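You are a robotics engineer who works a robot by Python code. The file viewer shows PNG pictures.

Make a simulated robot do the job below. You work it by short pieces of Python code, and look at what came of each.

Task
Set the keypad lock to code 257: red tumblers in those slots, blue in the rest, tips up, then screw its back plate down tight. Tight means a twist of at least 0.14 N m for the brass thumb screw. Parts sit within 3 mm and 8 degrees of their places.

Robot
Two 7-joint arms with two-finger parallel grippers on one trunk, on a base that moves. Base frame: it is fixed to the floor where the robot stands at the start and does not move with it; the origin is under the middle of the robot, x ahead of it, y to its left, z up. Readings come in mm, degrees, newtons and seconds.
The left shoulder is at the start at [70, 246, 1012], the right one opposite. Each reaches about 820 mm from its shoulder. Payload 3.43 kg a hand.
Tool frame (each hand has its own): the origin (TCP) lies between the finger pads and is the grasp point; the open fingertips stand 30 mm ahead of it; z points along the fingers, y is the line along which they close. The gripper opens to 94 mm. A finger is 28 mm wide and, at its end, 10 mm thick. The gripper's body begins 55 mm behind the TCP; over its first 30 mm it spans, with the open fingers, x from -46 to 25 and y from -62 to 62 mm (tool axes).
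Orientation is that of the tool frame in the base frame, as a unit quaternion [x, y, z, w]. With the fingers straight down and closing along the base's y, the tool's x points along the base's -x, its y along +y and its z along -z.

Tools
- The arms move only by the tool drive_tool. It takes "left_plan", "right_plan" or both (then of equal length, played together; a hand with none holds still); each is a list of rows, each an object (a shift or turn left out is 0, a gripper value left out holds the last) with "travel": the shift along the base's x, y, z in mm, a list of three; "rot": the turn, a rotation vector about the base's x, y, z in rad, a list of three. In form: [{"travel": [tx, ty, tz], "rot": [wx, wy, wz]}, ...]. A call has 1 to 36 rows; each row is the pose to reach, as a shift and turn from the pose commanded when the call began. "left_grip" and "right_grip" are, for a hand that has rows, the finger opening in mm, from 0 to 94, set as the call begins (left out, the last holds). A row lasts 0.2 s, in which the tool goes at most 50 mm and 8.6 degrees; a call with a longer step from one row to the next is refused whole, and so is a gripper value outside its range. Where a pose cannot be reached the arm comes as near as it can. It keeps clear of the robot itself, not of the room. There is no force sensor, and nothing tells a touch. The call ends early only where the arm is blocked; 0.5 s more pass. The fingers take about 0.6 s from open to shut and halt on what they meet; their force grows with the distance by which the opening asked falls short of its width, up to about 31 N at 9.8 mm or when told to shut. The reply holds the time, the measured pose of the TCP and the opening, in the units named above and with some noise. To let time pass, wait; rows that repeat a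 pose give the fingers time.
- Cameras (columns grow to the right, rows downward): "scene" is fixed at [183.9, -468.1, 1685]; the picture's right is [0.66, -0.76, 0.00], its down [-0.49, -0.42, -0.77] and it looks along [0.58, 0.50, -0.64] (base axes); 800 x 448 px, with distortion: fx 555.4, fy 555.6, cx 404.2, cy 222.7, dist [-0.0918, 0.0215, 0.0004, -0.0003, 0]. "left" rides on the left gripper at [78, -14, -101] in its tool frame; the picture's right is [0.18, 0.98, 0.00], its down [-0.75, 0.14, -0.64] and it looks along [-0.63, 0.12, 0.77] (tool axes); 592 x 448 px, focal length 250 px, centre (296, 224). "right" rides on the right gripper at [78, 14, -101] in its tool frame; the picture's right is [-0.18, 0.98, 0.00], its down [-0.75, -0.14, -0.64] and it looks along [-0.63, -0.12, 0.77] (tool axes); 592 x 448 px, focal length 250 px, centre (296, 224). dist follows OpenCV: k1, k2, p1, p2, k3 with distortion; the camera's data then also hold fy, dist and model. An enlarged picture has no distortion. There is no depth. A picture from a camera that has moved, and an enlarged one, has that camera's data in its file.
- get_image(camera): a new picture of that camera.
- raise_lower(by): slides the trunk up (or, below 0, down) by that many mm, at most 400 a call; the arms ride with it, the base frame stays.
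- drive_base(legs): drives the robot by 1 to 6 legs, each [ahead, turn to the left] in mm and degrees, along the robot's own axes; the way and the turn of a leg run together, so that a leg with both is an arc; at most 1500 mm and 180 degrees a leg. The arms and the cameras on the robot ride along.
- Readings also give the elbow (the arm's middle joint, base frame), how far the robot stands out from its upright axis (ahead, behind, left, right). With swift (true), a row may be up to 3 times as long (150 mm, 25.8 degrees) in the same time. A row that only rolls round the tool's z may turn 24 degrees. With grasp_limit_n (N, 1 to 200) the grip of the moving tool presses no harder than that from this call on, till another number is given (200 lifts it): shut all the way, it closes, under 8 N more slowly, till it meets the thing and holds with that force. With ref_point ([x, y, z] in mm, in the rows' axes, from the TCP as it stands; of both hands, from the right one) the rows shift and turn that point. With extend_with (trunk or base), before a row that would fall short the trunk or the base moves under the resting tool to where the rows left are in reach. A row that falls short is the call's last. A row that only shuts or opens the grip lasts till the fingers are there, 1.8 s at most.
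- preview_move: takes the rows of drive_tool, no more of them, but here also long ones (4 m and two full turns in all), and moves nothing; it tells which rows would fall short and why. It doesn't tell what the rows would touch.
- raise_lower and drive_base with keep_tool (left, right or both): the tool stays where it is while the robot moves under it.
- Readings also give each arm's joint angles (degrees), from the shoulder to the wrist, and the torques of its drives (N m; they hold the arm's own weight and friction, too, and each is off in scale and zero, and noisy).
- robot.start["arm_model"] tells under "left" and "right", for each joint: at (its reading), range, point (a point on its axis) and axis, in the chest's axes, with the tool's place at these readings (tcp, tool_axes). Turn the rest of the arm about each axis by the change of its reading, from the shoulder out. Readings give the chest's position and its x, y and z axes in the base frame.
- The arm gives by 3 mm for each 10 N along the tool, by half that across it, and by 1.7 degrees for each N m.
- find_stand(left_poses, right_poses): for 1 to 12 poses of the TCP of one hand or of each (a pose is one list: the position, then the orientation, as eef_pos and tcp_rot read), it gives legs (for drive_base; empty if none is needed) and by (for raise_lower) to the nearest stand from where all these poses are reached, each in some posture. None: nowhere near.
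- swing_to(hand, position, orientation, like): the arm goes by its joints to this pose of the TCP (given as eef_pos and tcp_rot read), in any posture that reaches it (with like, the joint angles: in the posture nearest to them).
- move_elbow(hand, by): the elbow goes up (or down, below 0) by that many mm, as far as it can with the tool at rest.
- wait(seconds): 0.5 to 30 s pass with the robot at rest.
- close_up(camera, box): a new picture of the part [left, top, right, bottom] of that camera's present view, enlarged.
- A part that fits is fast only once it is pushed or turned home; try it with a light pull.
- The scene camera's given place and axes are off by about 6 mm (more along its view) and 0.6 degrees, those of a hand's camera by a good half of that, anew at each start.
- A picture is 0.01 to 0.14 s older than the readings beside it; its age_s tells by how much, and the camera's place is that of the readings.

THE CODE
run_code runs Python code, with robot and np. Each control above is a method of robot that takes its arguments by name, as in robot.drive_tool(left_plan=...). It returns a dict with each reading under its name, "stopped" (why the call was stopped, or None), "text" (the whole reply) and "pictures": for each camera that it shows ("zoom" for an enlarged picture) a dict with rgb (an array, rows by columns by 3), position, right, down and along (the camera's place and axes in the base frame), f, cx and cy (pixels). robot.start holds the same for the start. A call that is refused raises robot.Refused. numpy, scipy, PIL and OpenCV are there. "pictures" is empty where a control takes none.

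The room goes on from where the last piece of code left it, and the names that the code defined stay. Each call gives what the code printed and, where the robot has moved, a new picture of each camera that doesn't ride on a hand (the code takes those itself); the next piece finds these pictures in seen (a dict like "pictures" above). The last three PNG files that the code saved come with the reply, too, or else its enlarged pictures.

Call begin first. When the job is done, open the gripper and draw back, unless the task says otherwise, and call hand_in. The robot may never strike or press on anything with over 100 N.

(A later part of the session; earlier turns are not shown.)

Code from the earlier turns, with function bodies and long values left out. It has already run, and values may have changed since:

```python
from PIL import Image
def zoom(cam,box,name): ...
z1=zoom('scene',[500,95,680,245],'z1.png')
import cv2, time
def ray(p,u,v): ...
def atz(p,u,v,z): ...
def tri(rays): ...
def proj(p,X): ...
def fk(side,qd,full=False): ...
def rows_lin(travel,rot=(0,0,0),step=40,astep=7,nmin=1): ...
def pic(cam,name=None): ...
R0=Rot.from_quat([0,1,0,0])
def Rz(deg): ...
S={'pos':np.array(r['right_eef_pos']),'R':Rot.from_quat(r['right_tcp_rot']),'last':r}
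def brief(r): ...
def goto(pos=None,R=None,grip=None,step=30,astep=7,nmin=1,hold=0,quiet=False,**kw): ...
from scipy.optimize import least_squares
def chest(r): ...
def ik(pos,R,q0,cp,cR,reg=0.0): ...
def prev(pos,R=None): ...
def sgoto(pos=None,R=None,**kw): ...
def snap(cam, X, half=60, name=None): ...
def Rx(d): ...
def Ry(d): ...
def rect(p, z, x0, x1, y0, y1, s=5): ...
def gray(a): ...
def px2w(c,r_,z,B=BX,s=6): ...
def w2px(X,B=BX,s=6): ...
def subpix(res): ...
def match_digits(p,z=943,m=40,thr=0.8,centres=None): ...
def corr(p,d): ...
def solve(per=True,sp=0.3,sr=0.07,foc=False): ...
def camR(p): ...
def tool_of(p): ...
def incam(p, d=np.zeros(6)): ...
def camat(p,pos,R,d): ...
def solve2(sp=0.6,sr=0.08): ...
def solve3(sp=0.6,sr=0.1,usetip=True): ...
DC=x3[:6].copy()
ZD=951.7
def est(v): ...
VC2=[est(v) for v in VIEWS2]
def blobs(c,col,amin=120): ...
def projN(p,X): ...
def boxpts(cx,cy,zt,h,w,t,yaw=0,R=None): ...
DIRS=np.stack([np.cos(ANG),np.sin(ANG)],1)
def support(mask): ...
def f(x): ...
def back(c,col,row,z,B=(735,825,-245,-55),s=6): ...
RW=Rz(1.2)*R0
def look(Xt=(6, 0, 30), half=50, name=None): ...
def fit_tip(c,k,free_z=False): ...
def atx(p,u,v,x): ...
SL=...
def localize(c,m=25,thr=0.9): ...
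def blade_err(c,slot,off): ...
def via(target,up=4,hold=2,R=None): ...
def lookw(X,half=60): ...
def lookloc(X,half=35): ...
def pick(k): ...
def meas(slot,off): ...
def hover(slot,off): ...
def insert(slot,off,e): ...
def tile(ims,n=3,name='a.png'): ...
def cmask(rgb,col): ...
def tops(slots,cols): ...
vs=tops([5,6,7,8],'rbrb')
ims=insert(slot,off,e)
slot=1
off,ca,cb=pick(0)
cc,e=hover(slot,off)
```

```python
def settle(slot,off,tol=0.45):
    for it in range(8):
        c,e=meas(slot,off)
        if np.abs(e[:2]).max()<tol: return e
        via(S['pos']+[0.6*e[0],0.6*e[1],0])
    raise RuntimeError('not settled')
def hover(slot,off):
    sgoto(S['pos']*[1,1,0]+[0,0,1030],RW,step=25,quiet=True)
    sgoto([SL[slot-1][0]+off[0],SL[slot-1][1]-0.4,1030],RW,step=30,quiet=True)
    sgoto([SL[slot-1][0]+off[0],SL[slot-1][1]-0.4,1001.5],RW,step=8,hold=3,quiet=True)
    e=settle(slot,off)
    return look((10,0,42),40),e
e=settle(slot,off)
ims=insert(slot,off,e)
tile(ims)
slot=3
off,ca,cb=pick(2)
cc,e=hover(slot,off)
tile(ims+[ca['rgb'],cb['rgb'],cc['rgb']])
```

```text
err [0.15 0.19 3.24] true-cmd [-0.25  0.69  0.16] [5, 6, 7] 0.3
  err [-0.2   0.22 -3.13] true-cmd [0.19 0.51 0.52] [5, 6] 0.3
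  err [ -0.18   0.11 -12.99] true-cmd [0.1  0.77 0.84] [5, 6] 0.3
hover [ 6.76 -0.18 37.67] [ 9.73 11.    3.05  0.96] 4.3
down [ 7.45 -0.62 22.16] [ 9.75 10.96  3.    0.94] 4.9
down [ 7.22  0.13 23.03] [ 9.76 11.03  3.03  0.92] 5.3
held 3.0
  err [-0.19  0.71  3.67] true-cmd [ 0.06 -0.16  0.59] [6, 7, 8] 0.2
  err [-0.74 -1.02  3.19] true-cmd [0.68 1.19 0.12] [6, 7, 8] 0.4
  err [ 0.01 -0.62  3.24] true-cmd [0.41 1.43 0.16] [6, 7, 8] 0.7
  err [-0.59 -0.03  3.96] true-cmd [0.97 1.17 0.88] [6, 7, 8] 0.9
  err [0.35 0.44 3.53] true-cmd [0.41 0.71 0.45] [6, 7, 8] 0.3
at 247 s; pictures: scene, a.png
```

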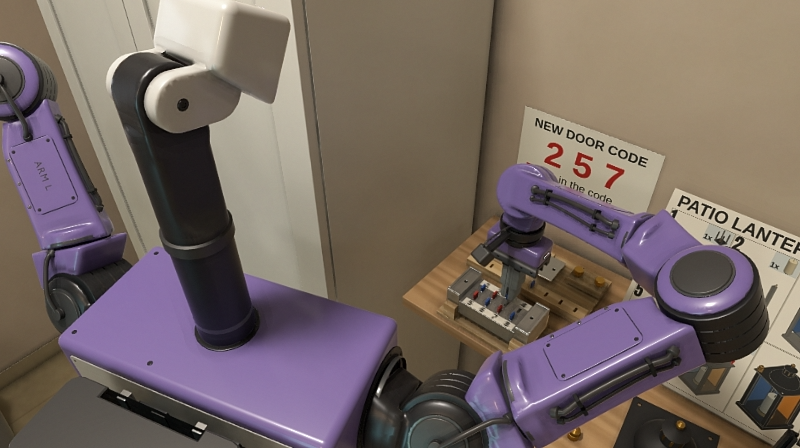

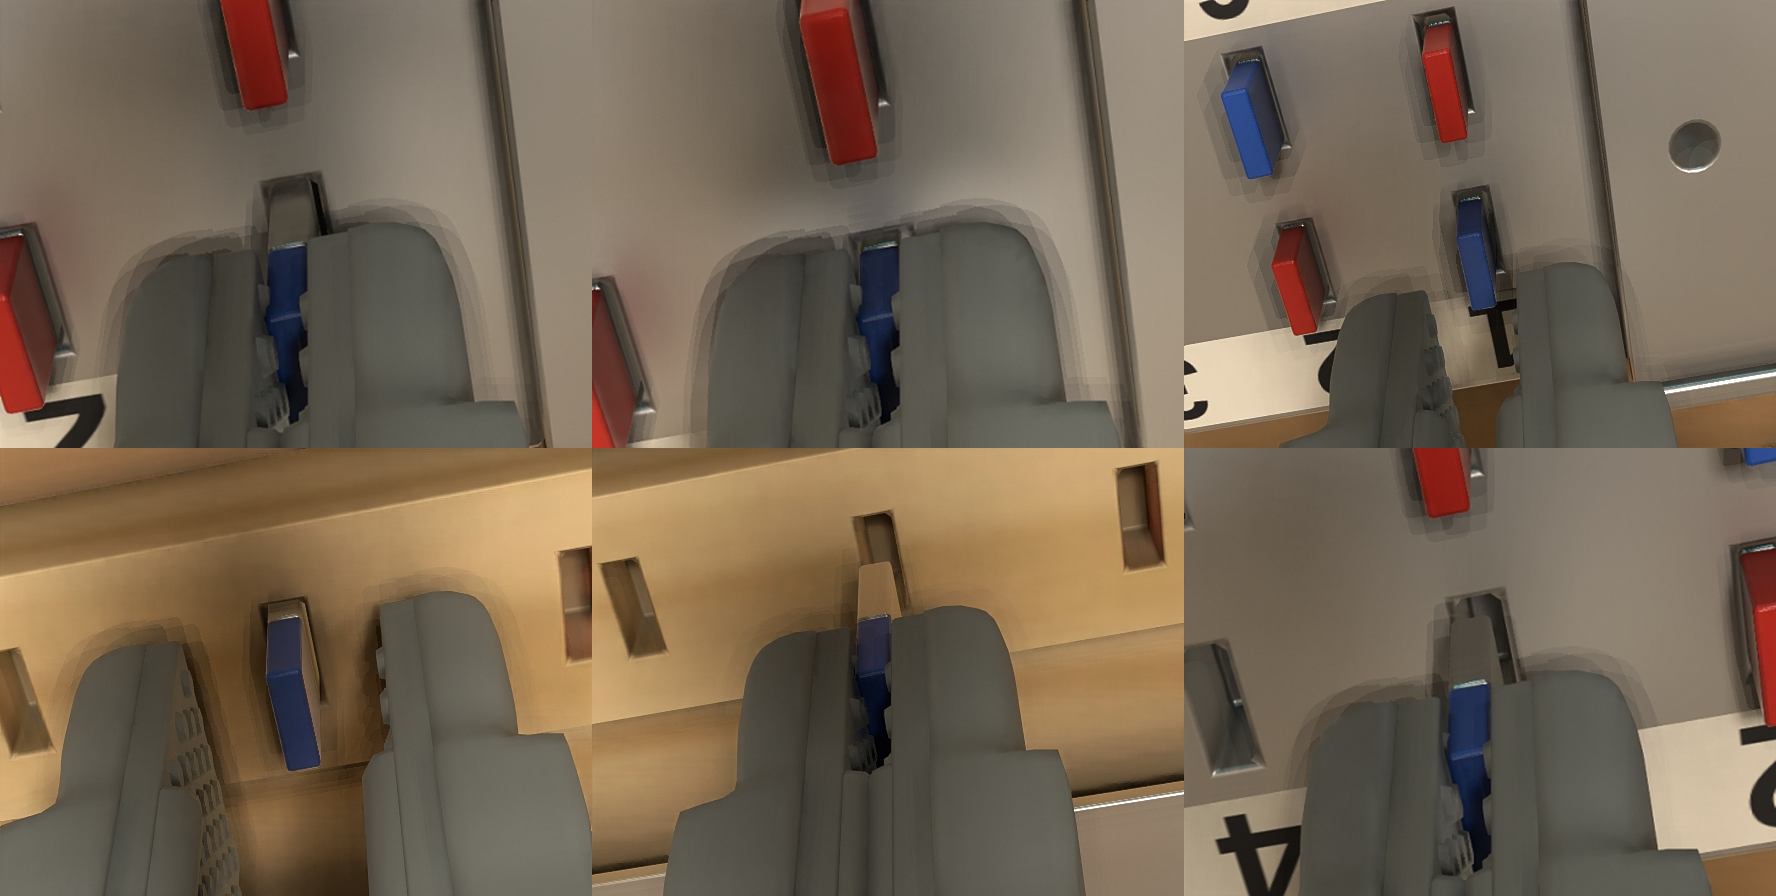

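```python
ims=insert(slot,off,e)
tile(ims)
slot=4
off,ca,cb=pick(4)
cc,e=hover(slot,off)
tile(ims+[ca['rgb'],cb['rgb'],cc['rgb']])
```

```text
err [ 0.16  0.45 -3.72] true-cmd [0.56 0.61 0.24] [6, 7, 8] 0.2
  err [  0.12   0.32 -12.87] true-cmd [0.64 0.85 0.66] [6, 7, 8] 0.4
hover [ 6.13 -0.19 38.88] [ 9.72 11.1   3.11  1.05] 4.7
down [ 6.14 -0.   23.85] [ 9.74 11.02  3.07  1.08] 5.3
held 2.6
  err [-1.13 -0.05  3.18] true-cmd [0.99 0.64 0.1 ] [7, 8] 0.3
  err [ 0.49 -0.33  3.7 ] true-cmd [0.08 0.96 0.61] [7, 8] 0.3
  err [0.35 0.69 2.92] true-cmd [-0.05  0.17 -0.17] [7, 8] 0.1
  err [-0.52 -0.05  3.22] true-cmd [0.47 0.49 0.15] [7, 8] 0.1
  err [0.32 0.2  3.25] true-cmd [-0.03  0.17  0.18] [7, 8] 0.2
at 270 s; pictures: scene, a.png
```

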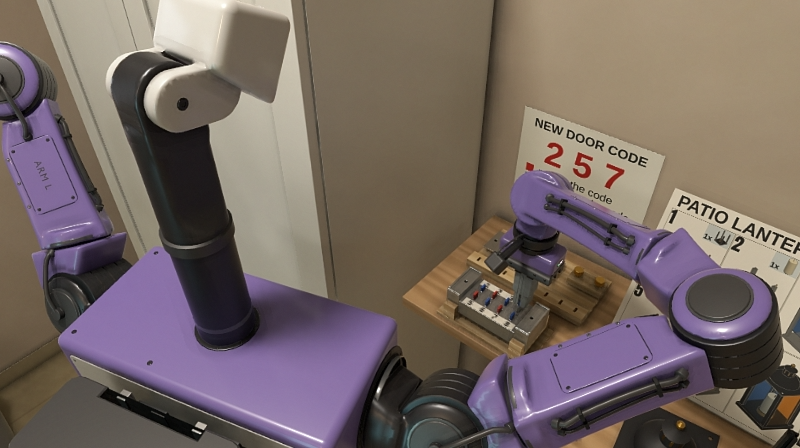

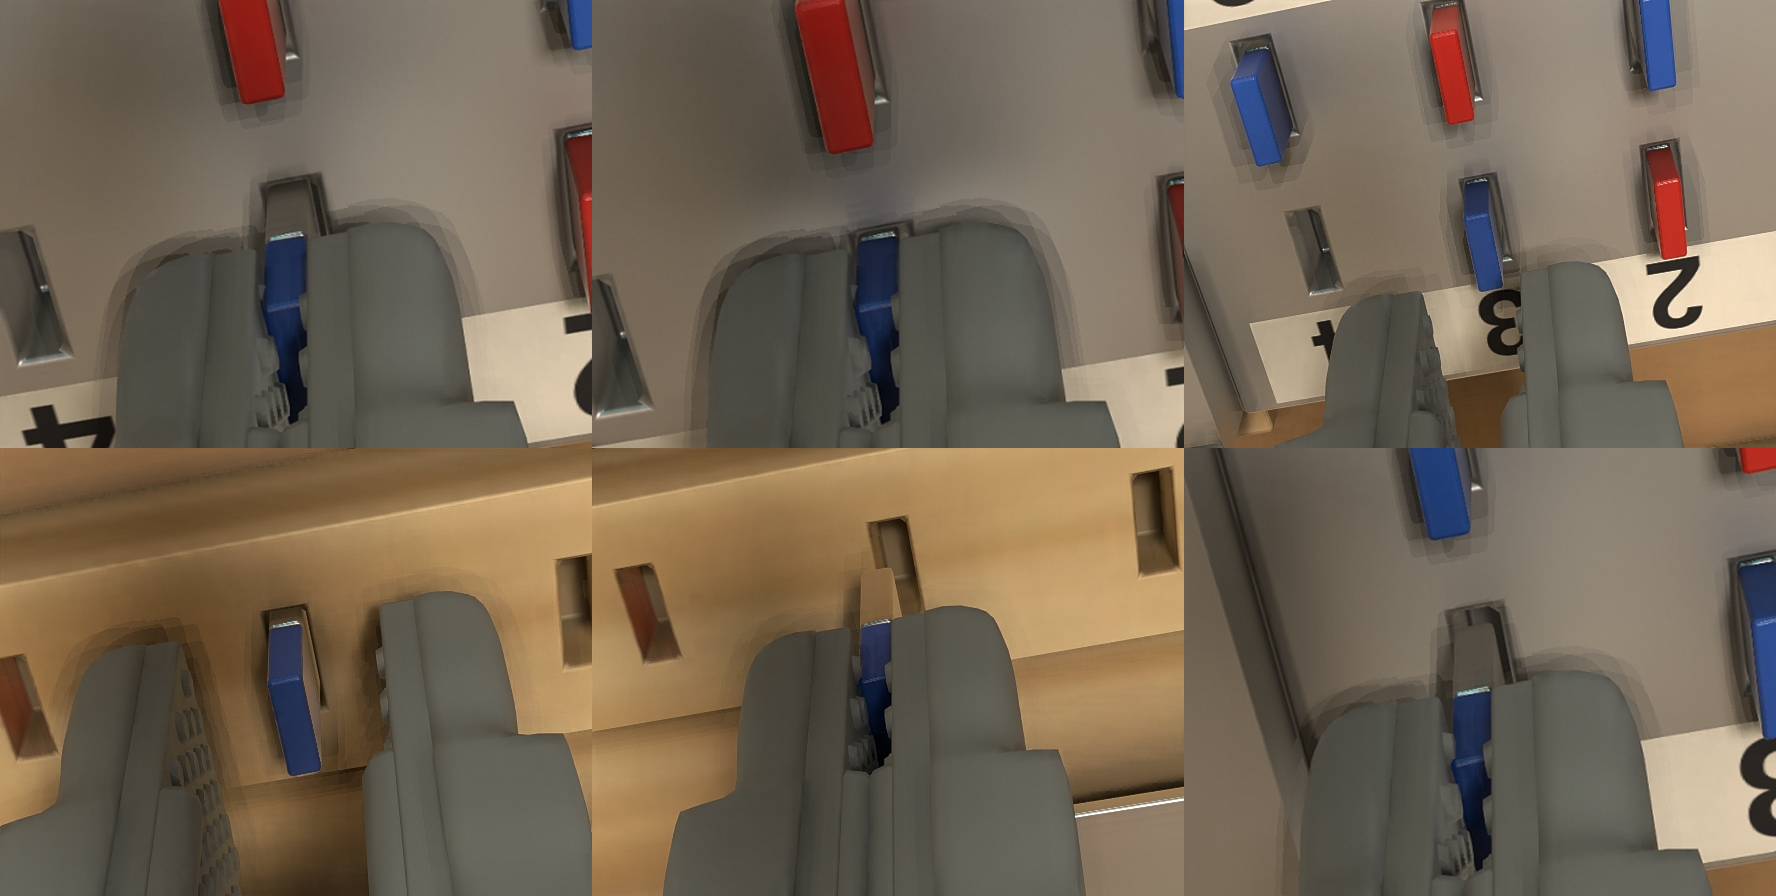

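```python
ims=insert(slot,off,e)
sgoto(S['pos']*[1,1,0]+[0,0,1025],quiet=True)
vs=tops([1,2,3,4,5,6,7,8],'brbbrbrb')
sgoto([815,-160,1045],RW,hold=3)
cL=localize(lookw([780,-149,ZD],135));print(cL['n'],cL['cost'])
Image.fromarray(rect(cL,963.6,735,825,-245,-55,6)).save('top.png')
tile(ims)
```

```text
err [ 0.26  0.09 -3.48] true-cmd [0.11 0.38 0.18] [7, 8] 0.5
  err [ -0.15  -0.16 -11.64] true-cmd [0.43 0.65 1.85] [7, 8] 0.6
1 b dxy [-0.12 -0.33] top 963.16 3 31.5
2 r dxy [-0.05 -0.14] top 961.56 3 126.4
3 b dxy [-0.63 -0.34] top 962.67 3 30.2
4 b dxy [-0.03  0.13] top 962.73 3 31.8
5 r dxy [0.2  0.49] top 961.99 2 12.9
6 b dxy [0.13 0.35] top 962.2 3 29.8
7 r dxy [-0.21  0.11] top 961.91 2 7.2
8 b dxy [0.3  0.12] top 962.24 3 35.1
t 281.1 pos [814.1, -158.0, 1043.4] cmd [ 815. -160. 1045.] rot [0.11 0.11 1.26] w 93.7 q [145.9, 50.7, 40.4, 112.6, -32.7, -92.8, 90.1] stop None
[1, 2, 3, 4, 5, 6, 7, 8] 1.300261911852442
at 281 s; pictures: scene, top.png, a.png
```

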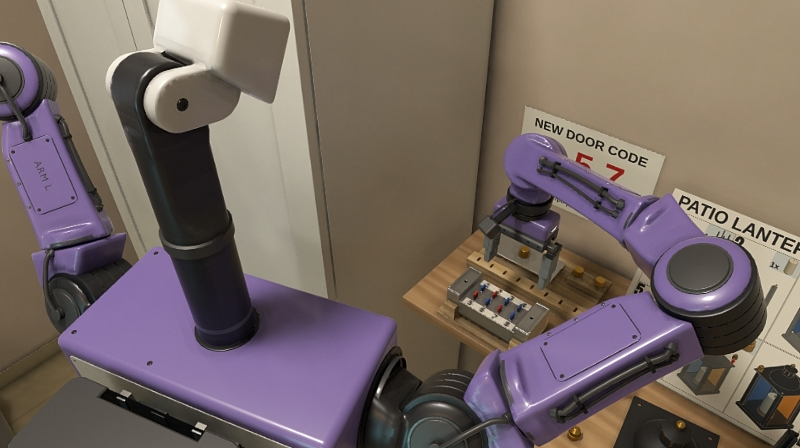

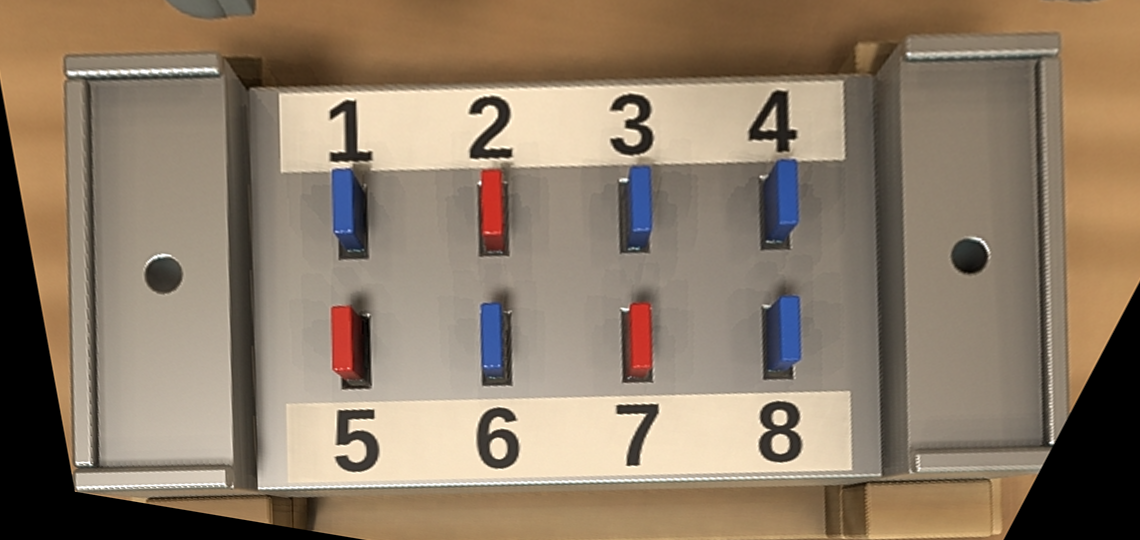

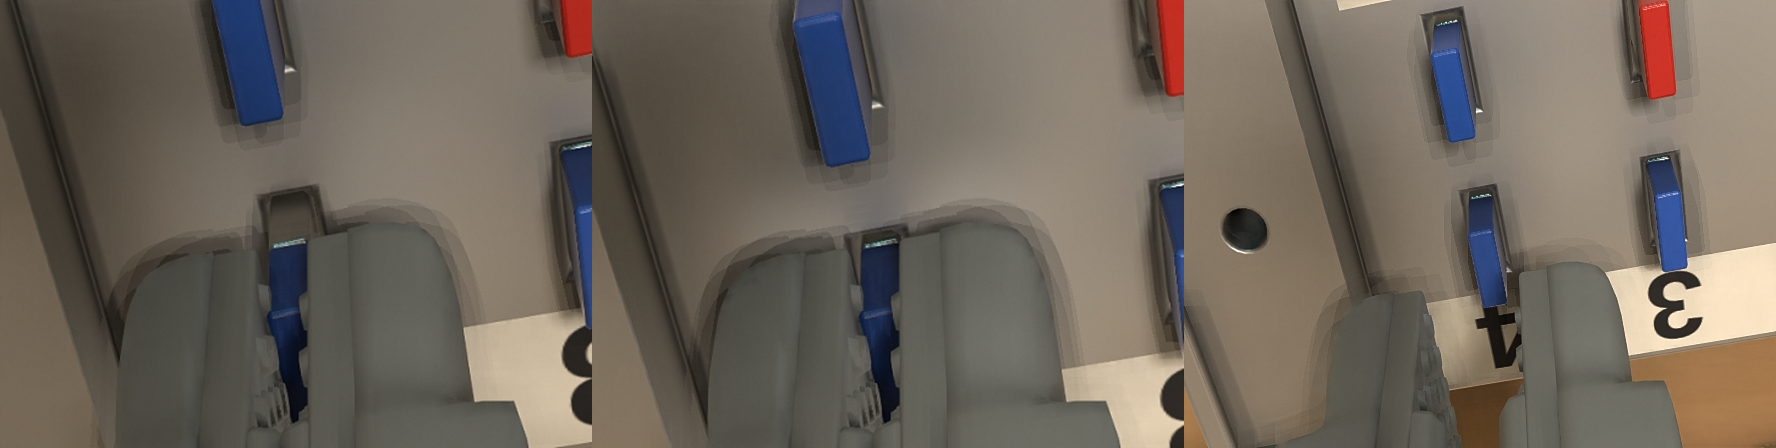

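```python
rows_=[]
for zz in vs:
    a=rect(zz[0],962.6,755,805,-150,-100,8);b=rect(zz[1],962.6,755,805,-200,-150,8)
    rows_.append(np.hstack([a,b]))
Image.fromarray(np.vstack(rows_)).save('top.png')
PV=[]
for P in [[975,-115,1040],[935,-115,1030]]:
    sgoto(P,RW,hold=3)
    PV.append(lookw([955,-103,917],125))
Image.fromarray(np.vstack([rect(c,917,912,998,-195,-10,6) for c in PV])).save('pl.png')
```

```text
t 283.3 pos [975.1, -113.3, 1040.1] cmd [ 975. -115. 1040.] rot [0.11 0.11 1.26] w 93.7 q [122.3, 28.5, 46.9, 64.6, -23.4, -97.5, 70.6] stop None
t 284.3 pos [935.6, -115.4, 1031.2] cmd [ 935. -115. 1030.] rot [0.11 0.   1.26] w 93.7 q [127.2, 33.7, 46.0, 78.9, -27.7, -93.0, 75.8] stop None
at 284 s; pictures: scene, top.png, pl.png
```

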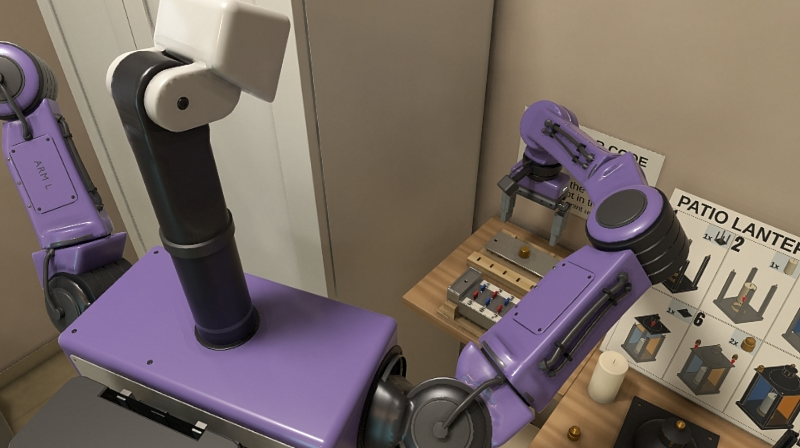

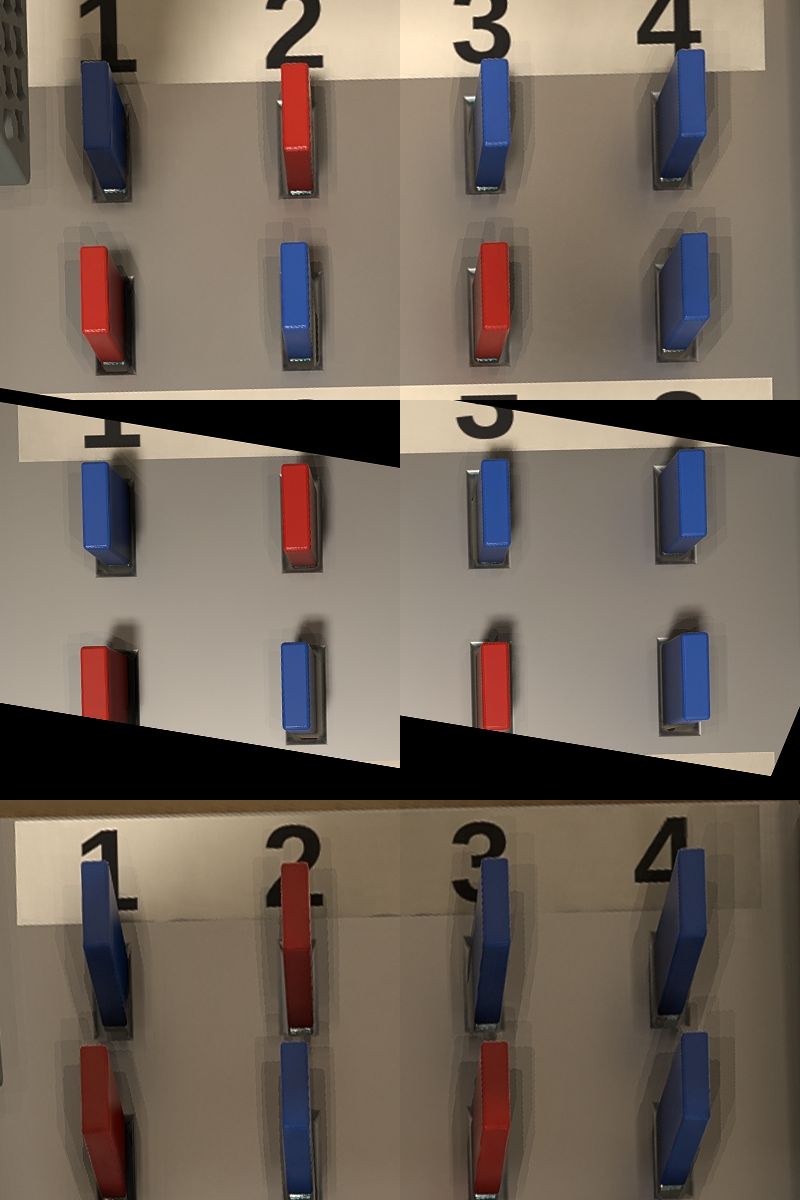

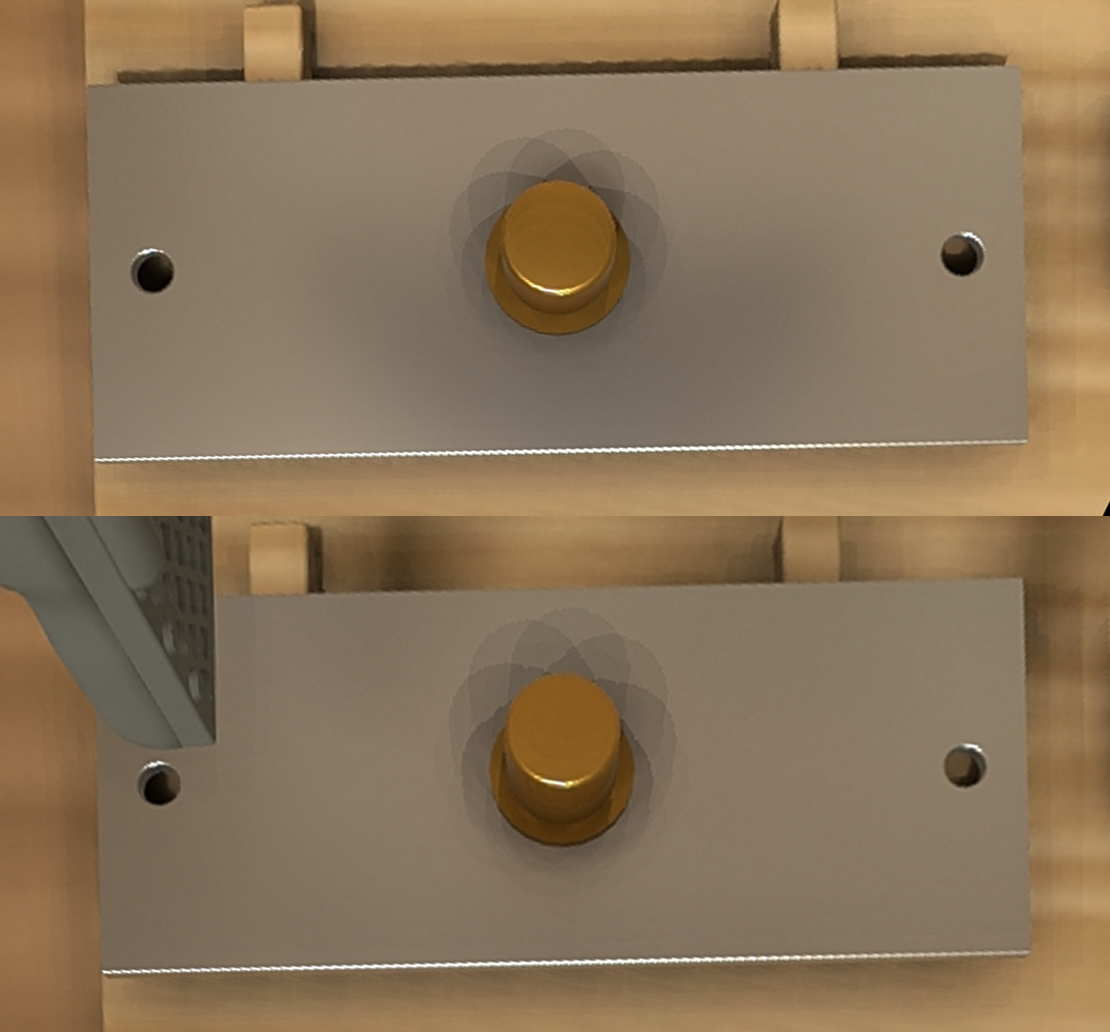

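```python
print('table back edge',atz(VC2[4],177,1305-896,900),atz(VC2[4],500,1240-896,900))
sc=robot.start['pictures']['scene']
print('scene: table corner',atz(z1,112,360,900))
r=sgoto([954.7,-103.3,1000],RW,grip=40,hold=2)
r=sgoto([954.7,-103.3,972],RW,step=10,hold=2)
c=look((5,0,45),100,'a.png')
Image.fromarray(np.hstack([rect(c,917,925,985,-133,-73,8),rect(c,933,925,985,-133,-73,8)])).save('b.png');print(c['tp'])
pr=pic('right','right.png')
```

```text
table back edge [1045.48 -314.86  900.  ] [1034.47 -168.43  900.  ]
scene: table corner [1041.6     7.68  900.  ]
t 285.7 pos [955.8, -101.0, 1000.1] cmd [ 954.7 -103.3 1000. ] rot [0.11 0.11 1.26] w 57.0 q [121.3, 29.9, 46.0, 72.3, -28.5, -89.8, 72.2] stop None
t 287.1 pos [954.5, -102.8, 971.1] cmd [ 954.7 -103.3  972. ] rot [0.11 0.23 1.26] w 40.1 q [118.3, 30.4, 46.2, 73.1, -31.7, -86.4, 71.7] stop None
[ 954.88 -103.11  971.65]
at 287 s; pictures: scene, a.png, b.png, right.png
```

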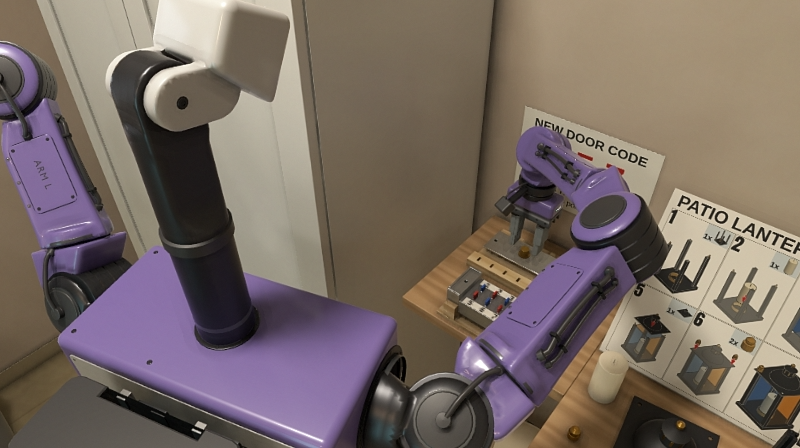

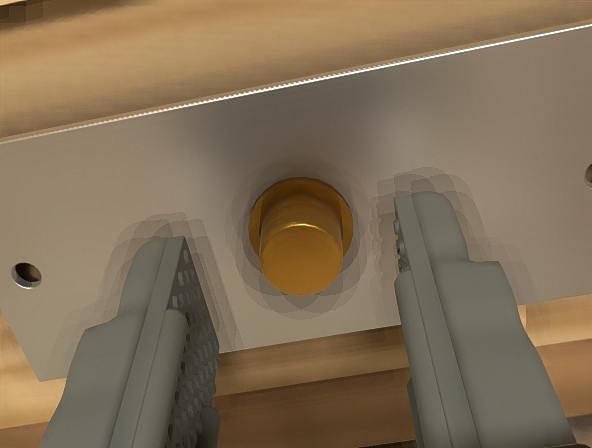

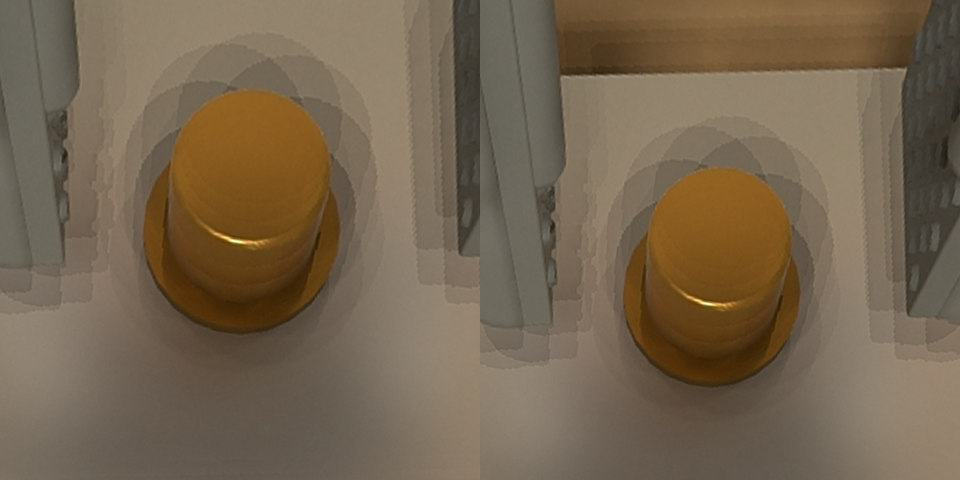

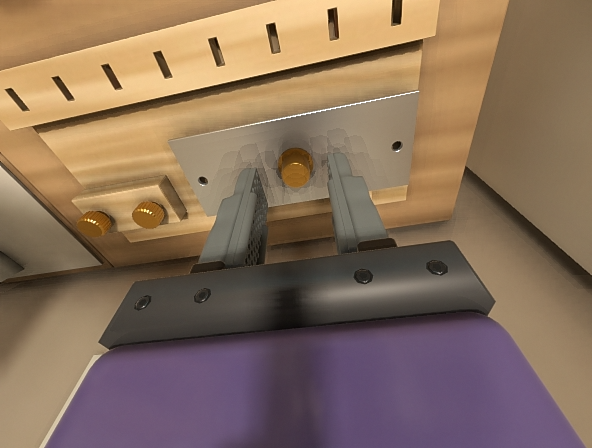

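```python
r=goto([954.9,-103.1,951.5],step=5,hold=2)
c0=look((5,0,35),150)
r=goto(grip=0,grasp_limit_n=200,hold=5)
c1=look((5,0,35),150)
r=goto(S['pos']+[0,0,25],step=4,hold=2)
c2=look((5,0,35),150)
tile([c0['rgb'],c1['rgb'],c2['rgb']])
zs=snap('scene',[955,-103,940],55,'zs.png')
```

```text
t 288.6 pos [954.8, -101.1, 951.8] cmd [ 954.9 -103.1  951.5] rot [0.11 0.23 1.26] w 40.1 q [116.5, 30.0, 45.5, 72.9, -33.1, -83.7, 70.8] stop None
t 290.2 pos [954.7, -101.0, 951.8] cmd [ 954.9 -103.1  951.5] rot [0.11 0.23 1.26] w 17.2 q [116.5, 30.0, 45.5, 72.9, -33.1, -83.7, 70.7] stop None
t 292.1 pos [955.8, -103.2, 975.1] cmd [ 954.9 -103.1  976.5] rot [0.11 0.23 1.15] w 17.2 q [118.9, 30.5, 46.4, 72.9, -31.1, -87.4, 72.0] stop None
at 292 s; pictures: scene, a.png, zs.png
```

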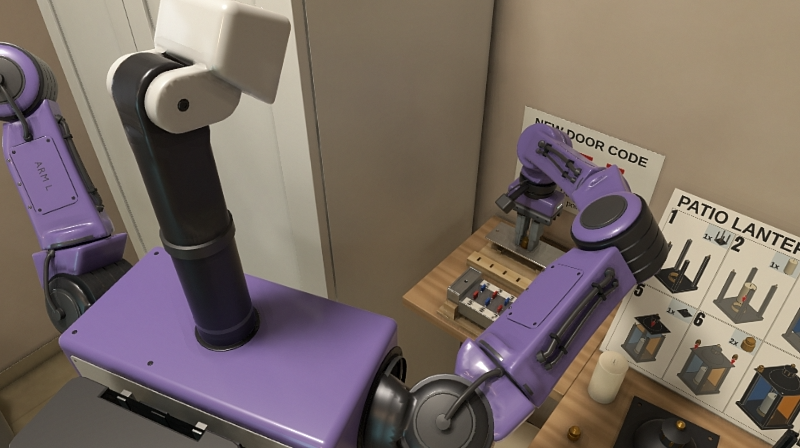

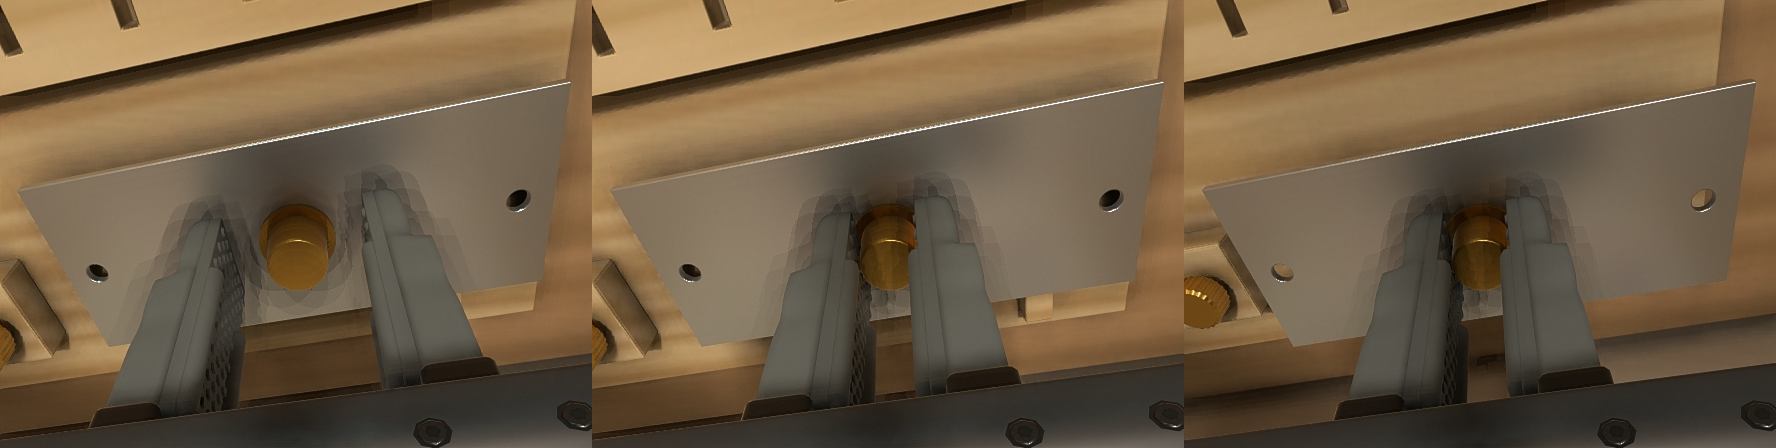

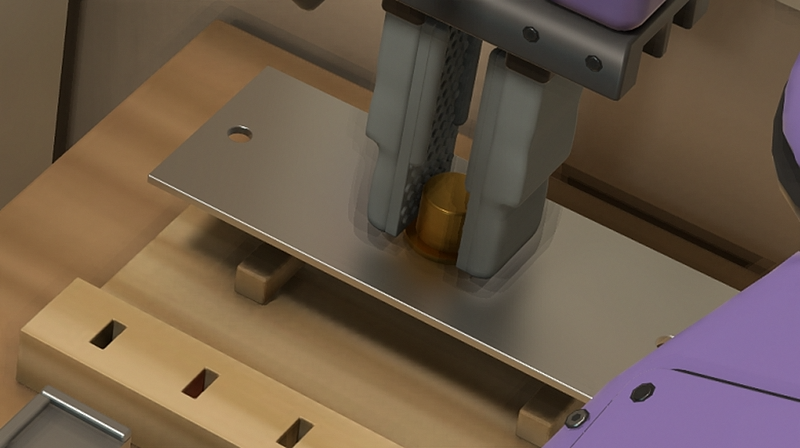

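```python
def plate_in_tool():
    out=[];ims=[]
    for X in [(0,-67.3,34.5),(0,67.3,34.5),(31,-77.5,34.5),(31,77.5,34.5)]:
        z=look(X,25);ct=incam(z,DC)
        ims.append(rect(ct,34.5,X[0]-10,X[0]+10,X[1]-10,X[1]+10,15))
    return ims
ims=plate_in_tool()
for im in ims:
    cv2.line(im,(150,0),(150,300),(0,255,0),1);cv2.line(im,(0,150),(300,150),(0,255,0),1)
Image.fromarray(np.hstack(ims)).save('b.png')
HL=np.array([779.55,-82.2,963.6]);HR=np.array([782.35,-216.6,963.6]);LC=(HL+HR)/2
r=sgoto(S['pos']*[1,1,0]+[0,0,1035],step=15)
r=sgoto([LC[0],LC[1],1035],step=20)
r=sgoto([LC[0],LC[1],1023],step=6,hold=3)
c=localize(look((30,0,55),140,'a.png'));print(c['tp'],np.degrees((c['tR']*R0.inv()).as_rotvec()),c['n'],c['cost'])
zs=snap('scene',LC,55,'zs.png')
```

```text
t 293.5 pos [955.3, -101.1, 1035.7] cmd [ 954.9 -103.1 1035. ] rot [0.11 0.23 1.26] w 17.2 q [124.5, 29.2, 46.1, 70.6, -24.2, -94.9, 73.3] stop None
t 296.0 pos [782.7, -149.2, 1035.9] cmd [ 781.  -149.4 1035. ] rot [0.11 0.23 1.15] w 17.2 q [148.0, 50.8, 39.7, 119.0, -33.9, -90.0, 94.0] stop None
t 297.1 pos [782.1, -148.2, 1024.1] cmd [ 781.  -149.4 1023. ] rot [0.11 0.23 1.26] w 17.2 q [146.9, 50.9, 38.9, 119.8, -36.1, -87.9, 93.8] stop None
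[ 781.77 -148.95 1022.96] [0.11 0.2  1.02] [5, 6, 7, 8] 0.13462087861648314
at 297 s; pictures: scene, b.png, a.png, zs.png
```

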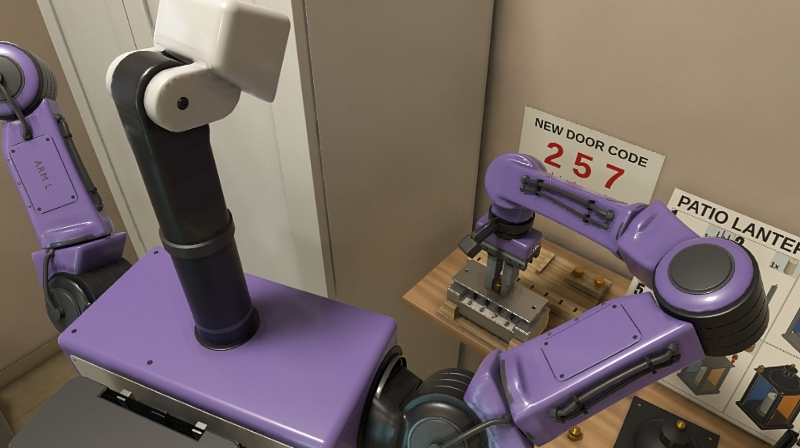

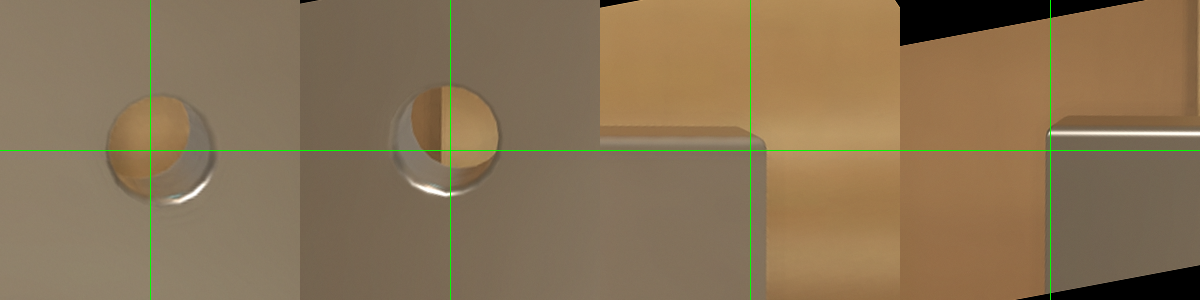

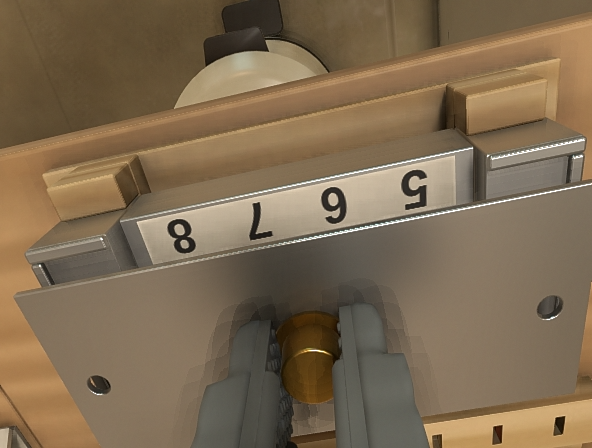

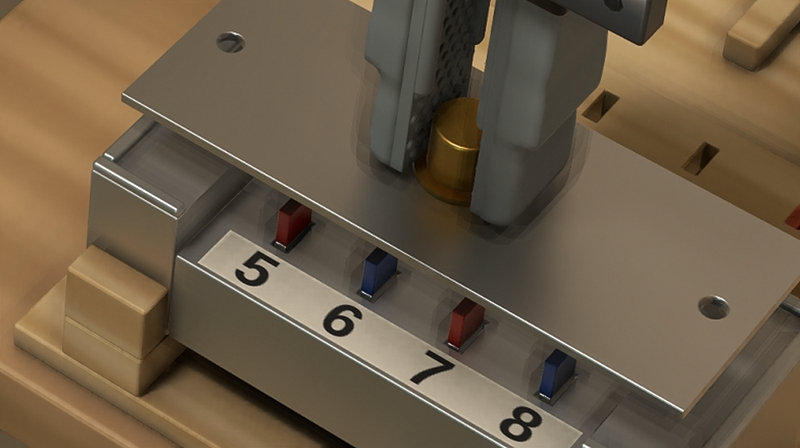

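```python
RP=Rz(1.08)*R0
r=goto([S['pos'][0]+0.1,S['pos'][1]-0.4,1006],RP,step=3,hold=3)
ims=[]
for X in [(28,-72,38),(28,72,38),(0,-70,36),(0,70,36)]:
    ims.append(look(X,32)['rgb'])
tile(ims,2)
zs=snap('scene',LC,55,'zs.png')
```

```text
t 298.9 pos [782.4, -148.8, 1005.8] cmd [ 781.1 -149.8 1006. ] rot [0.11 0.23 1.26] w 17.2 q [145.2, 50.9, 38.0, 120.5, -39.0, -85.2, 93.4] stop None
at 299 s; pictures: scene, a.png, zs.png
```

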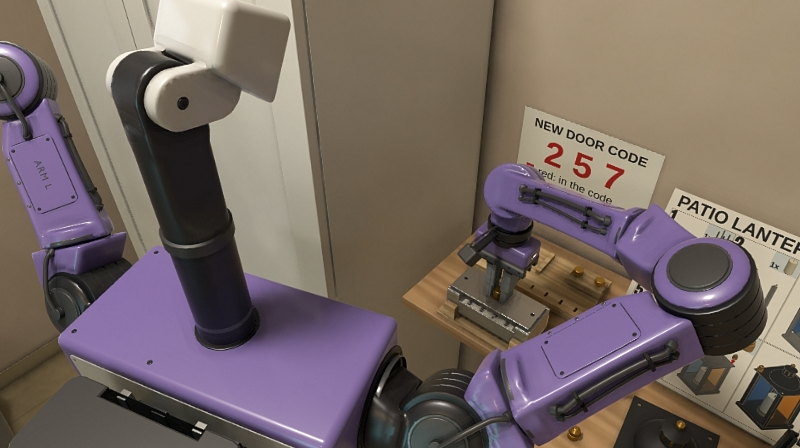

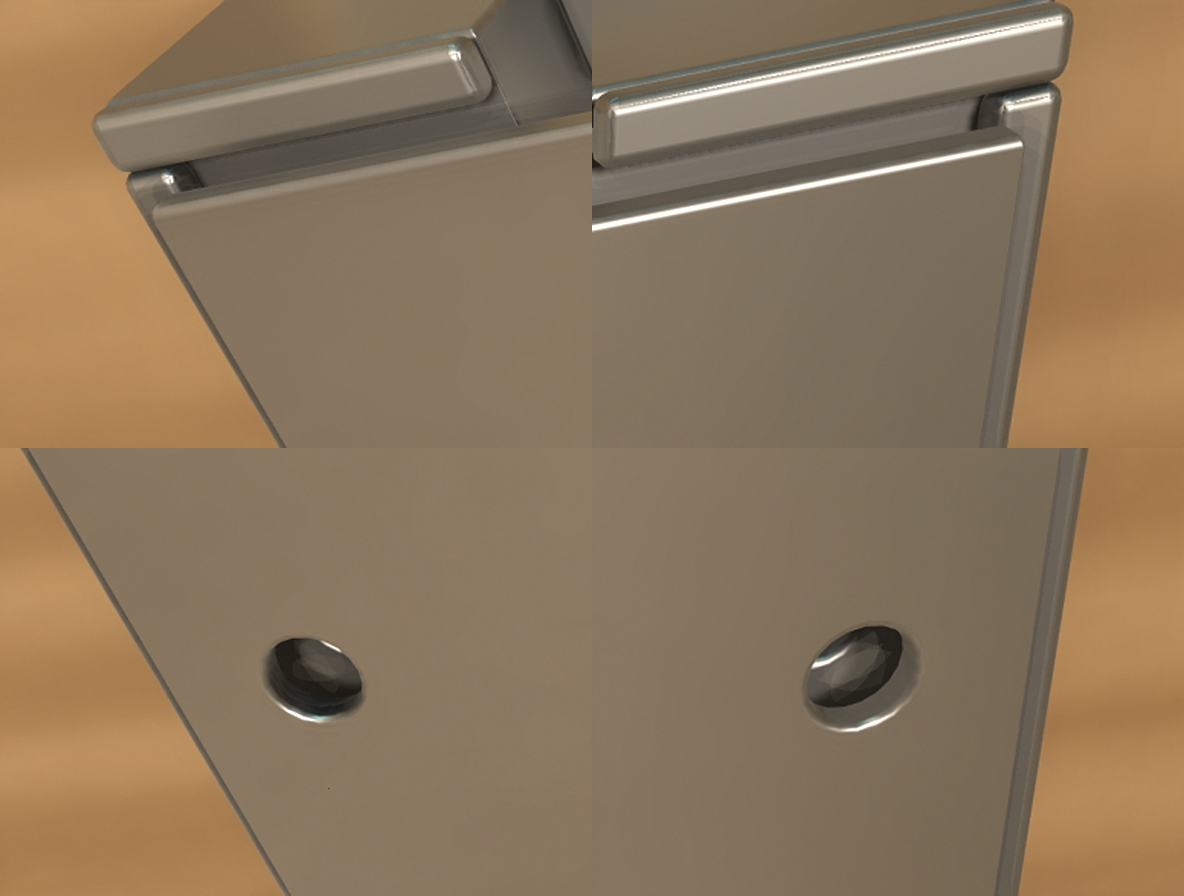

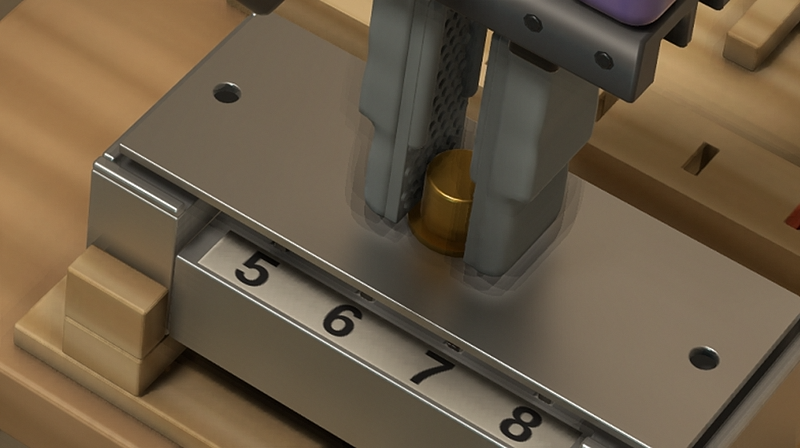

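```python
r=goto([S['pos'][0],S['pos'][1],999.6],step=1.6,hold=3);print(r['right_joint torques'])
ims=[]
for X in [(28,-72,38),(28,72,38),(0,-70,36),(0,70,36)]:
    ims.append(look(X,32)['rgb'])
tile(ims,2)
zs=snap('scene',LC,55,'zs.png')
```

```text
t 300.4 pos [782.0, -150.1, 1001.0] cmd [ 781.1 -149.8  999.6] rot [0.11 0.23 1.26] w 17.2 q [144.7, 51.0, 37.6, 120.8, -40.0, -84.4, 93.3] stop None
[9.03, -3.03, 7.92, -5.01, -0.03, 0.06, -0.05]
at 300 s; pictures: scene, a.png, zs.png
```

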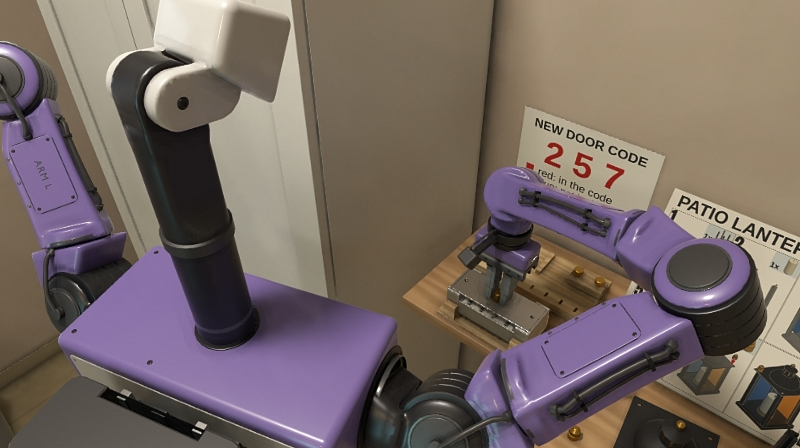

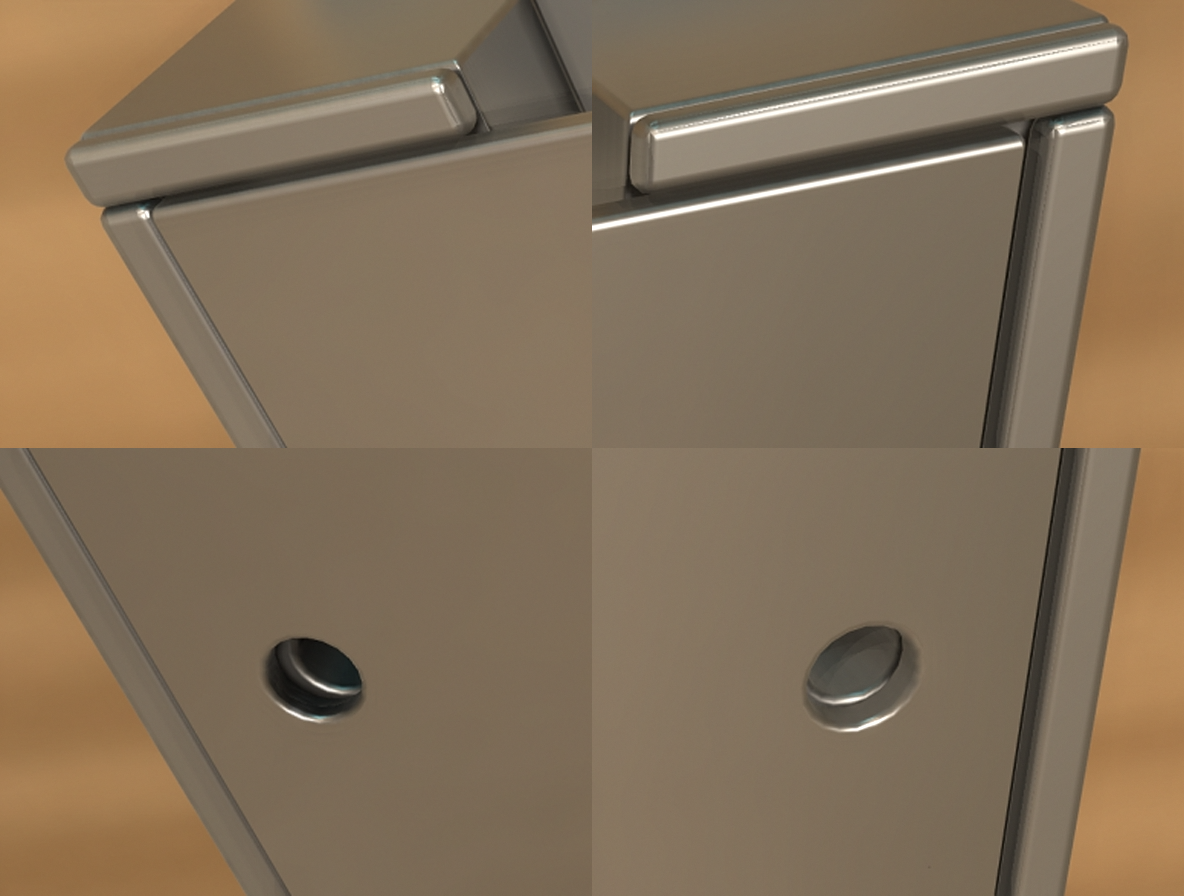

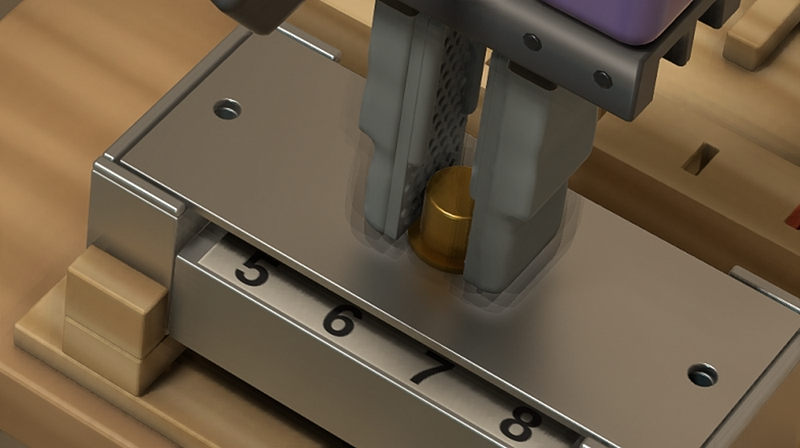

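```python
r=via(S['pos']+[-0.1,0.55,-0.9],up=3);brief(r);print(r['right_joint torques'])
ims=[]
for X in [(28,-72,38),(28,72,38),(0,-70,36),(0,70,36)]:
    ims.append(look(X,32)['rgb'])
tile(ims,2)
```

```text
t 301.7 pos [782.4, -149.0, 1000.7] cmd [ 781.  -149.2  998.7] rot [0.   0.23 1.15] w 17.2 q [143.8, 51.3, 38.6, 120.7, -40.3, -85.0, 93.9] stop None
[8.44, -2.91, 7.06, -4.07, 0.16, 0.05, -0.03]
at 302 s; pictures: scene, a.png
```

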